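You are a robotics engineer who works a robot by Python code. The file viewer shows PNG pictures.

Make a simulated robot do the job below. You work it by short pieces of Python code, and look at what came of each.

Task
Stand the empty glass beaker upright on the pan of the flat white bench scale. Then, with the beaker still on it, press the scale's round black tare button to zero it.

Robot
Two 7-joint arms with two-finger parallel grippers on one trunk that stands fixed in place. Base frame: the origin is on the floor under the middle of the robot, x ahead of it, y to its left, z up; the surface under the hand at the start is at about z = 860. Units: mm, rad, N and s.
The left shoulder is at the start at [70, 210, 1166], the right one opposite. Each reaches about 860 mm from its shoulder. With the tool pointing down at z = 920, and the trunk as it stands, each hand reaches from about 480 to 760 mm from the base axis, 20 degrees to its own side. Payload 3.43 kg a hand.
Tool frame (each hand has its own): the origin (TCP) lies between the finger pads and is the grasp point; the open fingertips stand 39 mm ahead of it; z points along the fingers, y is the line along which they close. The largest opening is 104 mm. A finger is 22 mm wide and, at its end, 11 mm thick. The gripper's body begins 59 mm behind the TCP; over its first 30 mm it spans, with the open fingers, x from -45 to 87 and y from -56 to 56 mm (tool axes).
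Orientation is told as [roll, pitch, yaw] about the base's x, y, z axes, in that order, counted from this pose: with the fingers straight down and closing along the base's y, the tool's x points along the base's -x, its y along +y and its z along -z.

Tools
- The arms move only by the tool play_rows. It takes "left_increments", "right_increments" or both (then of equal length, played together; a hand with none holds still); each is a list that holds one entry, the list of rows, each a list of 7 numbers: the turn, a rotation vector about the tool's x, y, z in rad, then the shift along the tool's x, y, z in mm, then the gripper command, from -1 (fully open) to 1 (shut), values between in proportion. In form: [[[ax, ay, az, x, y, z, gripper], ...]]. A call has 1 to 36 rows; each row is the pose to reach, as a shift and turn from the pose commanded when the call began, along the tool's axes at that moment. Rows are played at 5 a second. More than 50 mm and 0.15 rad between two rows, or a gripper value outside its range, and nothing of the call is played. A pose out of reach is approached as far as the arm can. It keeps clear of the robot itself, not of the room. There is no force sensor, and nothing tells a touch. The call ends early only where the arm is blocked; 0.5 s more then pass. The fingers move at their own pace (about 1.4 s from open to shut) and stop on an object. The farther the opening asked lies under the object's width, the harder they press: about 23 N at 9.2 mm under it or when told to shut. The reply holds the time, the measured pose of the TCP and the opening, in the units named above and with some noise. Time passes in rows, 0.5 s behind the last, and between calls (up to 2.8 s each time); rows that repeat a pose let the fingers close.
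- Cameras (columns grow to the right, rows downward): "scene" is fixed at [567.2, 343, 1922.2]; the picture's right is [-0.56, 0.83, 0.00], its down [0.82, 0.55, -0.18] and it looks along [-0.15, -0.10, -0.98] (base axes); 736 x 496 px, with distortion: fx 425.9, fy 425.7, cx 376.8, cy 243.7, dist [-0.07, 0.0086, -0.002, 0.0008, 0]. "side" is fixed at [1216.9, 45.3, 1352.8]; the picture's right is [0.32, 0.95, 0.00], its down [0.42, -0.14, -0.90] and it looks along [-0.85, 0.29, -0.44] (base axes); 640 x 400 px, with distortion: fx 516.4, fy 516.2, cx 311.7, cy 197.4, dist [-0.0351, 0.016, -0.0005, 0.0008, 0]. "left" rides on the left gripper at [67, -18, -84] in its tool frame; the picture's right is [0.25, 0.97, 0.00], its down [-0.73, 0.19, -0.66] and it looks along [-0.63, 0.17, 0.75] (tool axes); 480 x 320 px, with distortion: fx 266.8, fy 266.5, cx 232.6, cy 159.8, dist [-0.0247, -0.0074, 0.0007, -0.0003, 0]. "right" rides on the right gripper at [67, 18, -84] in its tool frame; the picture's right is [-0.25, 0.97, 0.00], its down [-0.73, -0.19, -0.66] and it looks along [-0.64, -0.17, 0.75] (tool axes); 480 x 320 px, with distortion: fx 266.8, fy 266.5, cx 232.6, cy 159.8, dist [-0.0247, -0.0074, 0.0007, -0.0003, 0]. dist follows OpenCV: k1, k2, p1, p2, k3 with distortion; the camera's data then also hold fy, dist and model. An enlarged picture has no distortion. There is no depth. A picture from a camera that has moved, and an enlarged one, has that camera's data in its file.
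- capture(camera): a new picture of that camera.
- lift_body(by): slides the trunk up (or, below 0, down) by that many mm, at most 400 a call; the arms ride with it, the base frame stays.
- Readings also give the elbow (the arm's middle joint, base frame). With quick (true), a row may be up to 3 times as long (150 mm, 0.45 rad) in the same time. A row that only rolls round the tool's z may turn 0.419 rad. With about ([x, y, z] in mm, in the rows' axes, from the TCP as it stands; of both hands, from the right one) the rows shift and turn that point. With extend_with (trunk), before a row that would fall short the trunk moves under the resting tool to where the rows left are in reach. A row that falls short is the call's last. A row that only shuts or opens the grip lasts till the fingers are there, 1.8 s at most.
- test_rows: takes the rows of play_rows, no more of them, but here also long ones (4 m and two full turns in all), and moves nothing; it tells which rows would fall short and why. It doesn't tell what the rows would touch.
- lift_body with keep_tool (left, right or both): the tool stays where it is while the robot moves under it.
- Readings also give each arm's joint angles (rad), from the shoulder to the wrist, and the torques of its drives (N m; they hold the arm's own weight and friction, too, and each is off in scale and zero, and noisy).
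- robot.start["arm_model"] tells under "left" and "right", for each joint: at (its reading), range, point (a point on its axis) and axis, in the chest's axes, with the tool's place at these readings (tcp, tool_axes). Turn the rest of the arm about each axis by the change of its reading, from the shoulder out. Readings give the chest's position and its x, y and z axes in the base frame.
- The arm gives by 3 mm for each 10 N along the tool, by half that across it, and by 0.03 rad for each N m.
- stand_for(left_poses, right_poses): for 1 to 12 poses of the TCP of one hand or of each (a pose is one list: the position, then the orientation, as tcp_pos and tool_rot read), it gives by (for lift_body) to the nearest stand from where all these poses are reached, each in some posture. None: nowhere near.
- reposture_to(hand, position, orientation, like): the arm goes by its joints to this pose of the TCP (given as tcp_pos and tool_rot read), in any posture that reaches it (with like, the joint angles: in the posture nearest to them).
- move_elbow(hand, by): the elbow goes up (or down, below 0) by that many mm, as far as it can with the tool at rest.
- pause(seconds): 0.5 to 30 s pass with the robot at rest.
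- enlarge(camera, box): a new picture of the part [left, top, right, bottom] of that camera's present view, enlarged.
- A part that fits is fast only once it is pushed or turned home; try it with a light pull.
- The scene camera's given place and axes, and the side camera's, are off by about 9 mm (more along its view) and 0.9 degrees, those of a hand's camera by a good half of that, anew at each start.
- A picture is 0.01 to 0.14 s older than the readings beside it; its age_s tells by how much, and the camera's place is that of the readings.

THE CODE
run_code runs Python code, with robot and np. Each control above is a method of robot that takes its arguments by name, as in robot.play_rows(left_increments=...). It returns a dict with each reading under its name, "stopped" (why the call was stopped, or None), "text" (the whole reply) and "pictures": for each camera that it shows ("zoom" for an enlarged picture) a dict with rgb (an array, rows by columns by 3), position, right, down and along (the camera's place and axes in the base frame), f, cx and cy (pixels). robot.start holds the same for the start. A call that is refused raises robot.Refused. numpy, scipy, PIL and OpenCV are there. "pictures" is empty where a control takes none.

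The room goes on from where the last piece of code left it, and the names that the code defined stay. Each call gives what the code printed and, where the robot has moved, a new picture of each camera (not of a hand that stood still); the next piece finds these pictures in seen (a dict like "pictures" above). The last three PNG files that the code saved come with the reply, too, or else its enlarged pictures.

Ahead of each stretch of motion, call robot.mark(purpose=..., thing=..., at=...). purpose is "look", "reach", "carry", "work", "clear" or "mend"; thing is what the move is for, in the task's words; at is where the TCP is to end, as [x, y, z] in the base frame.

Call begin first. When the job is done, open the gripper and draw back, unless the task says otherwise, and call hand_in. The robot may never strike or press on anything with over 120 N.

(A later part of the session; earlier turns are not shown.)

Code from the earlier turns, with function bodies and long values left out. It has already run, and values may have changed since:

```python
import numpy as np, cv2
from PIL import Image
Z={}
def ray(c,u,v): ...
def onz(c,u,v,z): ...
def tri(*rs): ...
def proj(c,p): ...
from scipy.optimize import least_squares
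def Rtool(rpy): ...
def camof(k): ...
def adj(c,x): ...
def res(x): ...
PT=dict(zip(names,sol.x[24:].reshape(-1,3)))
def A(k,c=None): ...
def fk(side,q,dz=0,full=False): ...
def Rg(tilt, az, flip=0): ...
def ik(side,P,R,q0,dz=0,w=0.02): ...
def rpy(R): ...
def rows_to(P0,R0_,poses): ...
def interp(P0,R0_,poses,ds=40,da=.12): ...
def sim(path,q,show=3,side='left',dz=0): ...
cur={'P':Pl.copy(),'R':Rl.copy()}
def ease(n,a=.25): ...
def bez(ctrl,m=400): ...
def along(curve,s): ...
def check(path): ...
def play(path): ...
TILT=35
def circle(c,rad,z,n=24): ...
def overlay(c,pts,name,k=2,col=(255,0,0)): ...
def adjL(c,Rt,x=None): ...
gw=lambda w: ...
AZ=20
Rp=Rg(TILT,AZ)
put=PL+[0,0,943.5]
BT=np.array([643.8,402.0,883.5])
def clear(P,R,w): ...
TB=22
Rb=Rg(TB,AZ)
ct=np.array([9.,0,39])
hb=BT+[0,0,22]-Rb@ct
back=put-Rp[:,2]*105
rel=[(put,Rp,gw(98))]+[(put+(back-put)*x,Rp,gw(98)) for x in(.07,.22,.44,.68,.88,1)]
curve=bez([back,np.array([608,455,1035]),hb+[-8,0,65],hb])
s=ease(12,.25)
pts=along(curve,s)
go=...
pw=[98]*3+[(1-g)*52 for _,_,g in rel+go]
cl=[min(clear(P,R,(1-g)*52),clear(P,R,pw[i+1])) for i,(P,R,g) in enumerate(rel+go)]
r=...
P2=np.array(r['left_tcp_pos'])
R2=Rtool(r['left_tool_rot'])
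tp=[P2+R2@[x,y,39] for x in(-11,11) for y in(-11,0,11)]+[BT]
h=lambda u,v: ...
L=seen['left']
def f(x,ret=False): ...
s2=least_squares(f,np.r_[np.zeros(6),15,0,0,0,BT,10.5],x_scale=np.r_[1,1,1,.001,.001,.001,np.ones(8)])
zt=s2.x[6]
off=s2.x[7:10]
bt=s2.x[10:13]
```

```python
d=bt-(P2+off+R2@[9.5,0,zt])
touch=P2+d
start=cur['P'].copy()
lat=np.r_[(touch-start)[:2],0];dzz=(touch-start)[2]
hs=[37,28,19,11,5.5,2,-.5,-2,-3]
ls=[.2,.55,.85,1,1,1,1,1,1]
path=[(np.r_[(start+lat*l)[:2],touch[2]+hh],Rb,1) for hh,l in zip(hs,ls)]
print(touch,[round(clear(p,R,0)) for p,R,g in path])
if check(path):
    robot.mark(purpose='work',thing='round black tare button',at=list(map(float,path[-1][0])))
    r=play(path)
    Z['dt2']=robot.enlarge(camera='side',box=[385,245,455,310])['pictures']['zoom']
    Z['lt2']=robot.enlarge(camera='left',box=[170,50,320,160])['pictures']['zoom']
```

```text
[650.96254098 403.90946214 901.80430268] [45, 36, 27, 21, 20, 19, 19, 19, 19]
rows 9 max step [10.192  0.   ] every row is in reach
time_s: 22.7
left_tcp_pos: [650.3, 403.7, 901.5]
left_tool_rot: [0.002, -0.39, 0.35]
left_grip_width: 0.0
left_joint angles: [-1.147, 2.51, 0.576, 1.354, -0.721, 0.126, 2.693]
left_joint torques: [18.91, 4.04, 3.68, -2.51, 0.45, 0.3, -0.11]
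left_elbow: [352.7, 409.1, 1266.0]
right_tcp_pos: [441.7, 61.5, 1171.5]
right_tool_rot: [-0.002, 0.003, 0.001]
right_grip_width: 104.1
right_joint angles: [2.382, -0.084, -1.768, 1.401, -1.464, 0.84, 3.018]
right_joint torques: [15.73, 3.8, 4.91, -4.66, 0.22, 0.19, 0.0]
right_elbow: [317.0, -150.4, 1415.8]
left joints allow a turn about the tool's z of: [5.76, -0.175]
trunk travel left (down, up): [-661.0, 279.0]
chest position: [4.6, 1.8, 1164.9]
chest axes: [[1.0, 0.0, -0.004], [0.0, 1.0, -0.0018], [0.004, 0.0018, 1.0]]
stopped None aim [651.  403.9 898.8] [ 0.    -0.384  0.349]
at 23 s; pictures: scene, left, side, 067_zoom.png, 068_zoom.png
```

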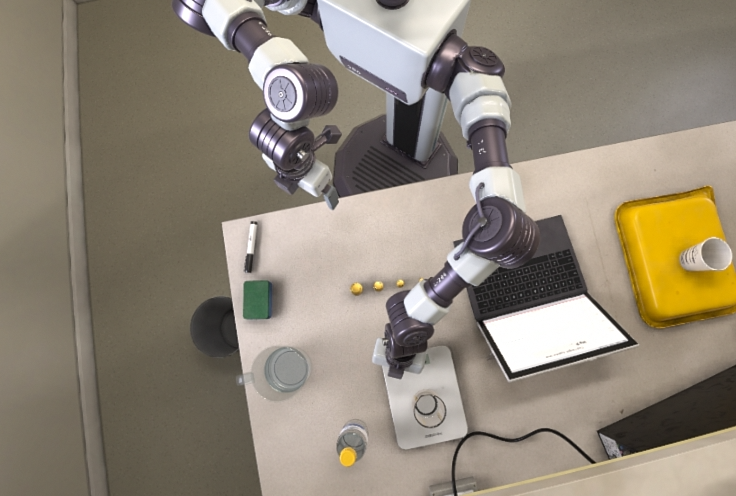

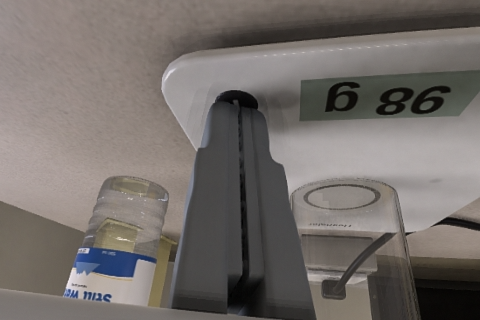

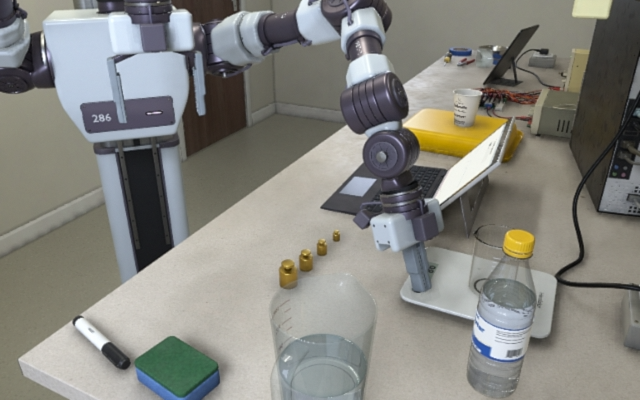

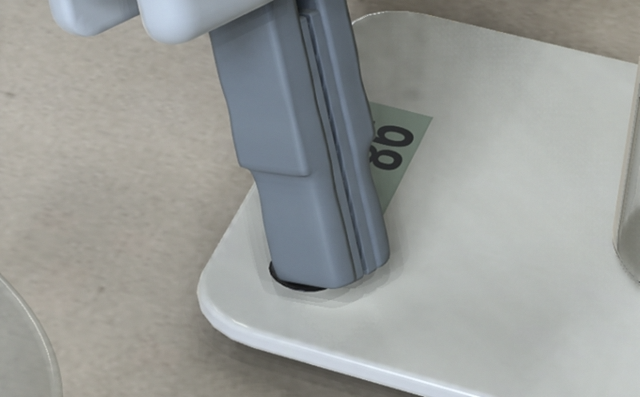

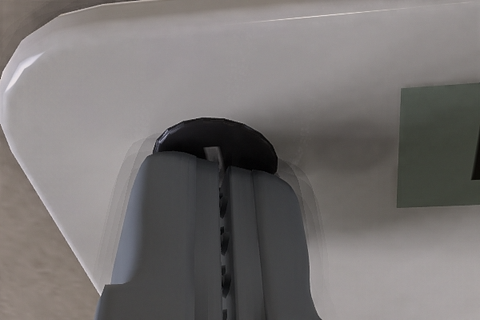

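```python
Z['dt3']=robot.enlarge(camera='side',box=[385,235,455,300])['pictures']['zoom']
a=Z['dt']['rgb'][280:380,240:380];b=Z['dt3']['rgb'][280:380,240:380]
im=np.hstack([cv2.resize(np.ascontiguousarray(x),None,fx=5,fy=5,interpolation=cv2.INTER_CUBIC) for x in(a,b)])
for y in range(0,500,50): cv2.line(im,(0,y),(1400,y),(255,0,0),1)
Image.fromarray(im).save('o1.png')
c=robot.capture(camera='left');print(c['text'][:200])
Image.fromarray(c['pictures']['left']['rgb']).save('o2.png')
```

```text
taken
at 23 s; pictures: o1.png, o2.png
```

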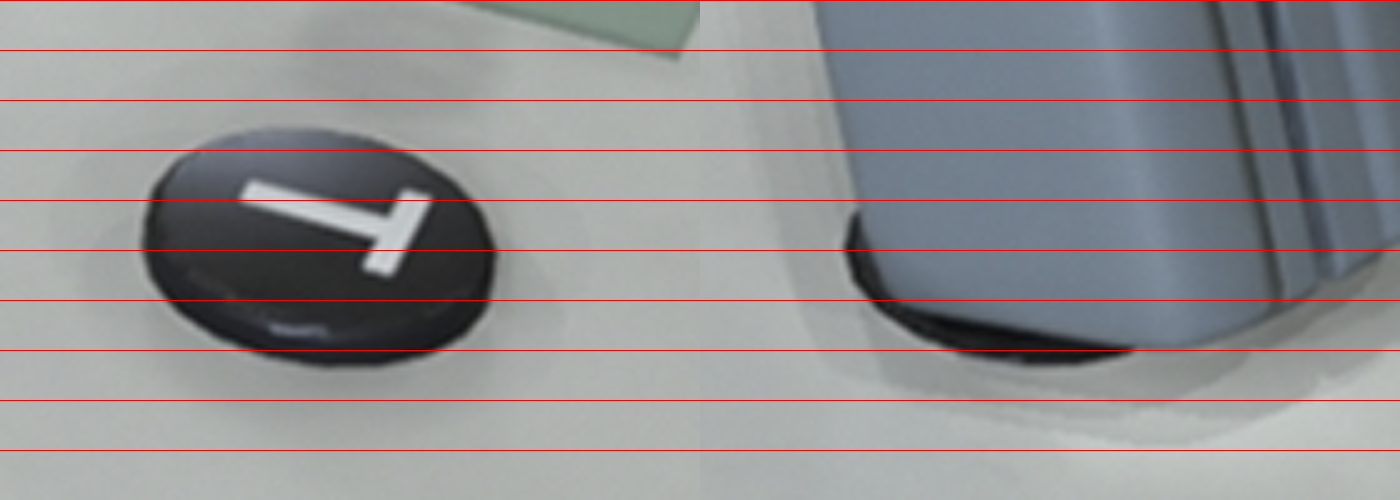

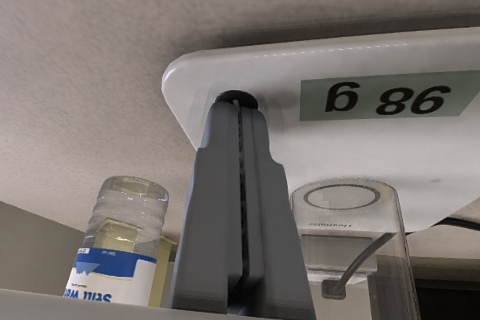

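```python
Z['lt3']=robot.enlarge(camera='left',box=[200,75,280,128])['pictures']['zoom']
g=lambda x:(255*(x/255.)**.5).astype(np.uint8)
Image.fromarray(cv2.resize(g(Z['lt3']['rgb']),None,fx=2,fy=2,interpolation=cv2.INTER_CUBIC)).save('o1.png')
Image.fromarray(cv2.resize(g(Z['lt']['rgb'][20:160,120:330]),None,fx=4,fy=4,interpolation=cv2.INTER_CUBIC)).save('o2.png')
print(Z['lt3']['f'],Z['lt']['f'])
```

```text
1595.4 764.7
at 23 s; pictures: o1.png, o2.png
```

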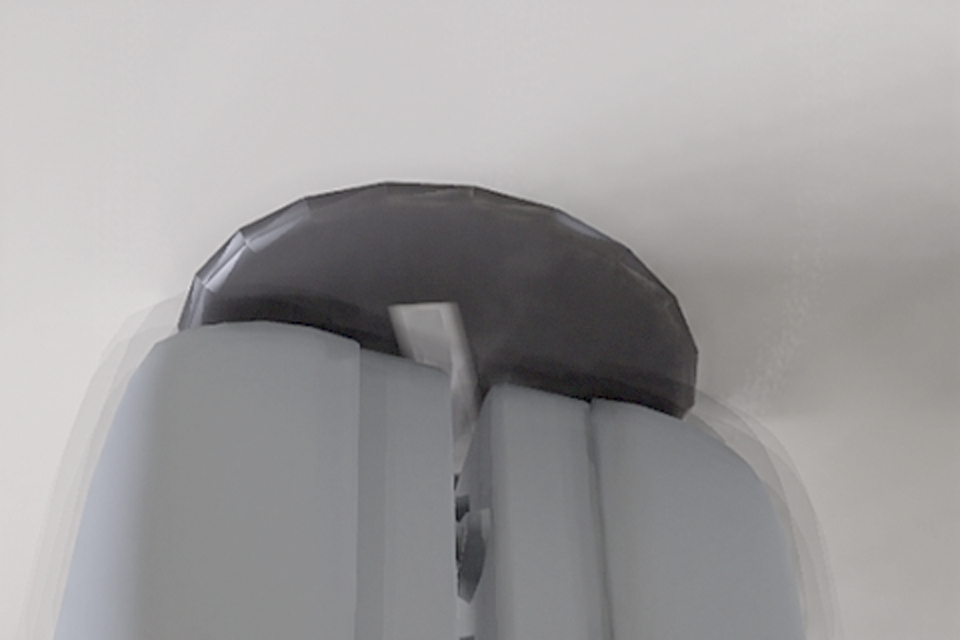

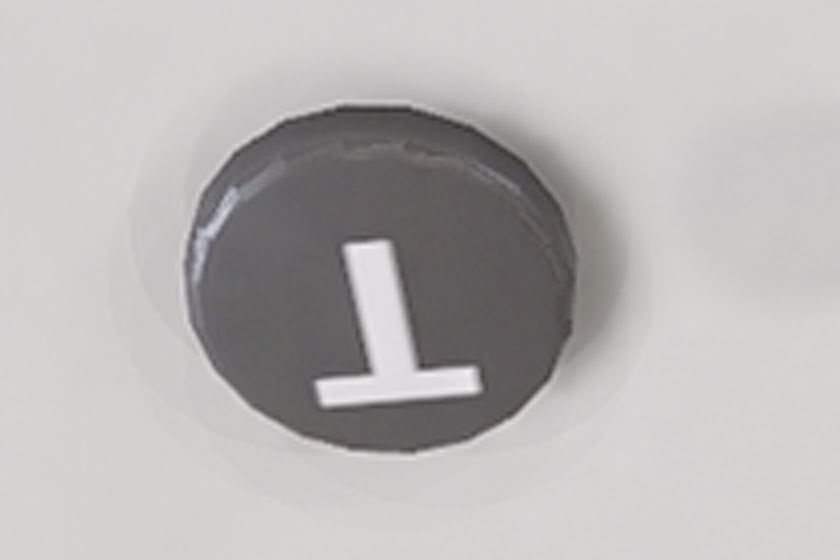

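```python
p0_=cur['P'].copy()
up=p0_+[-8,-5,42]
path=[(p0_+np.r_[(up-p0_)[:2]*l,hh],Rb,1) for hh,l in zip((4,12,24,35,42),(0,.1,.45,.8,1))]
robot.mark(purpose='clear',thing='round black tare button',at=list(map(float,up)))
r=play(path)
Z['ds4']=robot.enlarge(camera='side',box=[385,215,545,325])['pictures']['zoom']
```

```text
time_s: 24.1
left_tcp_pos: [642.1, 399.0, 941.9]
left_tool_rot: [0.002, -0.385, 0.35]
left_grip_width: 0.0
left_joint angles: [-1.058, 2.484, 0.616, 1.412, -0.82, 0.14, 2.683]
left_joint torques: [20.67, 4.96, 4.2, -3.8, 0.54, -0.1, -0.16]
left_elbow: [335.4, 412.3, 1287.9]
right_tcp_pos: [441.9, 61.8, 1171.4]
right_tool_rot: [-0.002, 0.003, 0.001]
right_grip_width: 104.1
right_joint angles: [2.382, -0.084, -1.77, 1.401, -1.464, 0.84, 3.018]
right_joint torques: [15.57, 4.44, 5.22, -4.08, 0.22, 0.18, 0.05]
right_elbow: [317.0, -150.4, 1415.8]
left joints allow a turn about the tool's z of: [5.76, -0.349]
trunk travel left (down, up): [-661.0, 279.0]
chest position: [4.8, 2.0, 1164.8]
chest axes: [[1.0, 0.0, -0.0041], [0.0, 1.0, -0.002], [0.0041, 0.002, 1.0]]
stopped None aim [643.  398.9 940.8] [ 0.    -0.384  0.349]
at 24 s; pictures: scene, left, side, 074_zoom.png
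```

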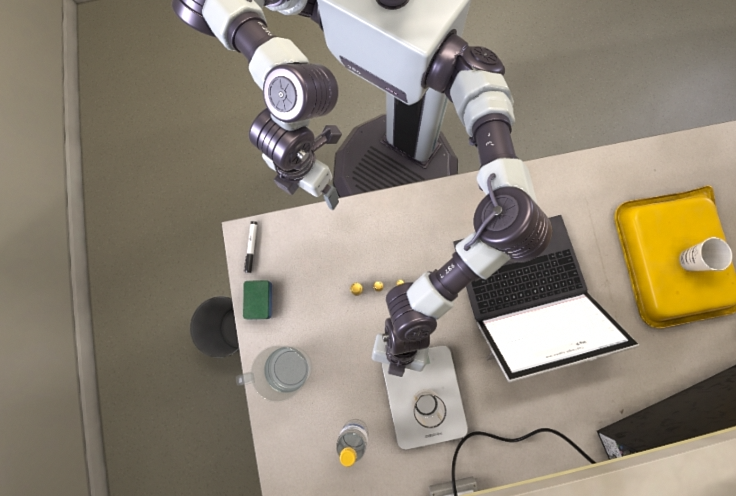

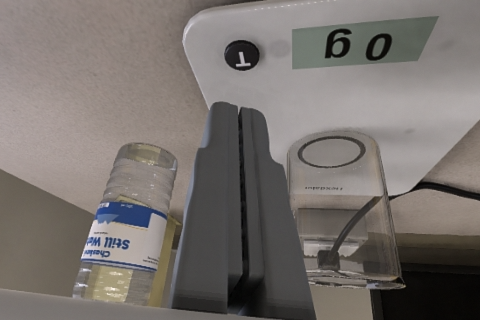

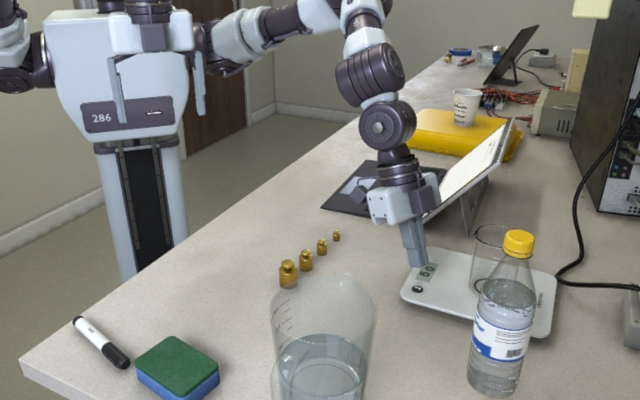

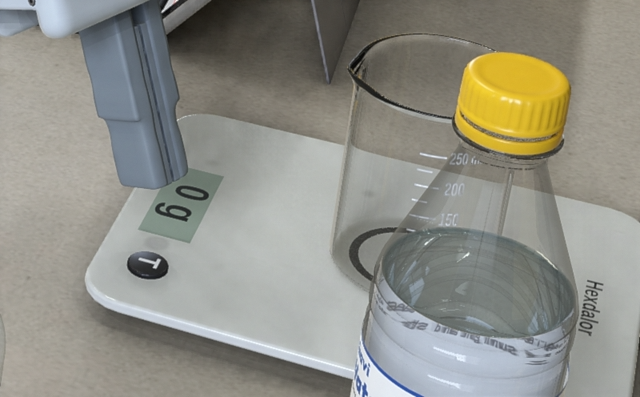

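```python
end=np.array([545,370,1075.])
s=ease(11,.3);pts=along(bez([up,up+[-15,-10,70],end]),s)
path=[(p,Rb,float(1-2*np.clip((i-1)/7,0,1))) for i,p in enumerate(pts)]
print([round(clear(p,R,(1-g)*52)) for p,R,g in path])
if check(path):
    robot.mark(purpose='clear',thing='bench scale and beaker',at=list(map(float,end)))
    r=play(path)
    Z['ss5']=robot.enlarge(camera='scene',box=[360,335,490,460])['pictures']['zoom']
    Z['ds5']=robot.enlarge(camera='side',box=[385,210,575,350])['pictures']['zoom']
```

```text
[52, 61, 59, 60, 64, 72, 85, 101, 116, 127, 133]
rows 11 max step [20.645  0.   ] every row is in reach
time_s: 26.6
left_tcp_pos: [543.6, 369.6, 1075.9]
left_tool_rot: [0.001, -0.387, 0.35]
left_grip_width: 104.0
left_joint angles: [-0.632, 2.361, 0.684, 1.845, -1.134, 0.182, 2.829]
left_joint torques: [16.65, 8.21, 5.18, -3.93, 0.29, -0.08, -0.17]
left_elbow: [243.3, 446.6, 1365.4]
right_tcp_pos: [441.9, 62.0, 1171.5]
right_tool_rot: [-0.002, 0.003, 0.001]
right_grip_width: 104.1
right_joint angles: [2.379, -0.086, -1.77, 1.401, -1.463, 0.836, 3.019]
right_joint torques: [15.94, 4.56, 5.46, -4.34, 0.21, 0.17, 0.08]
right_elbow: [316.4, -145.7, 1419.3]
left joints allow a turn about the tool's z of: [5.934, -0.175]
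trunk travel left (down, up): [-661.0, 279.0]
chest position: [4.5, 1.5, 1166.1]
chest axes: [[1.0, 0.0, -0.0037], [0.0, 1.0, -0.0018], [0.0037, 0.0018, 1.0]]
stopped None aim [ 545.  370. 1075.] [ 0.    -0.384  0.349]
at 27 s; pictures: scene, left, side, 078_zoom.png, 079_zoom.png
```

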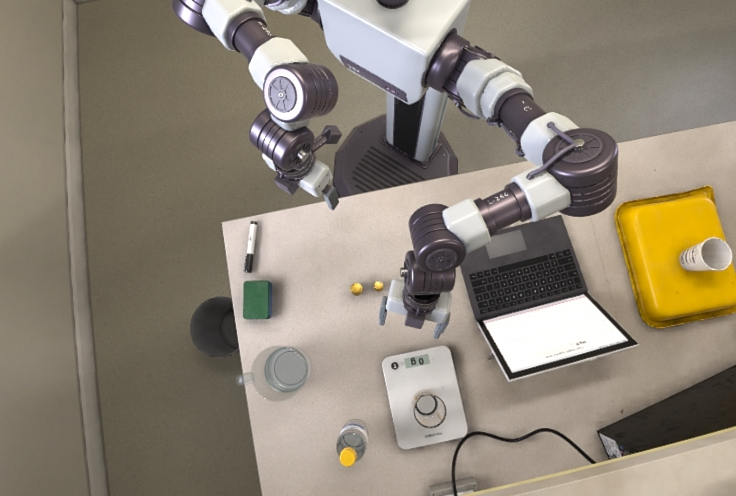

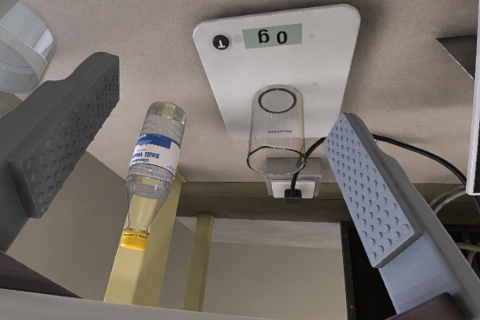

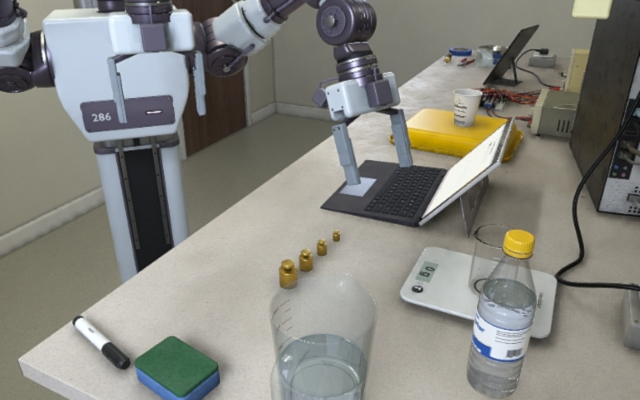

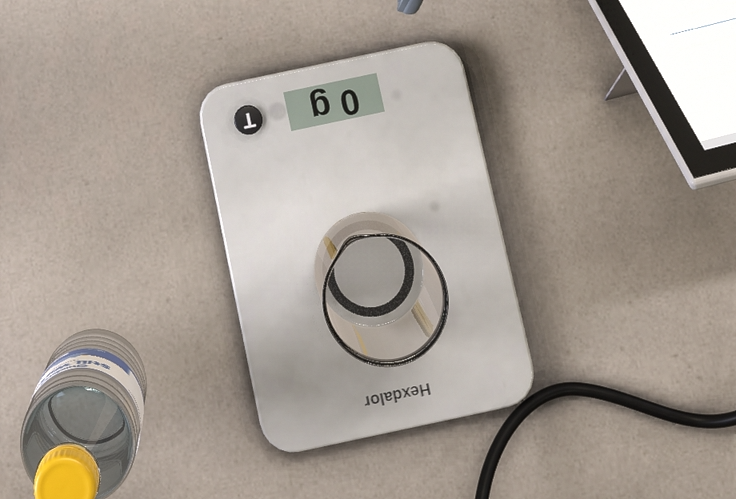

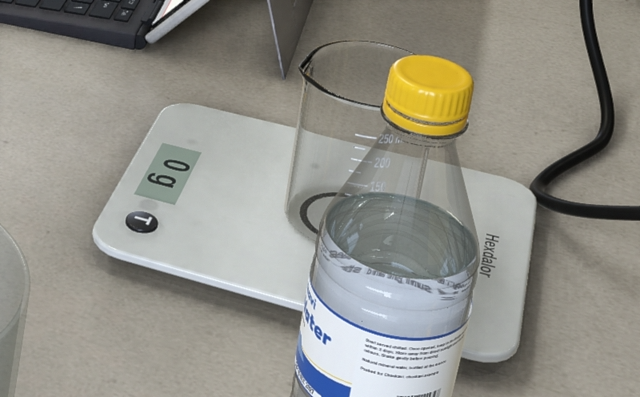

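Request:
hand_in()

```text
Handed in.
```

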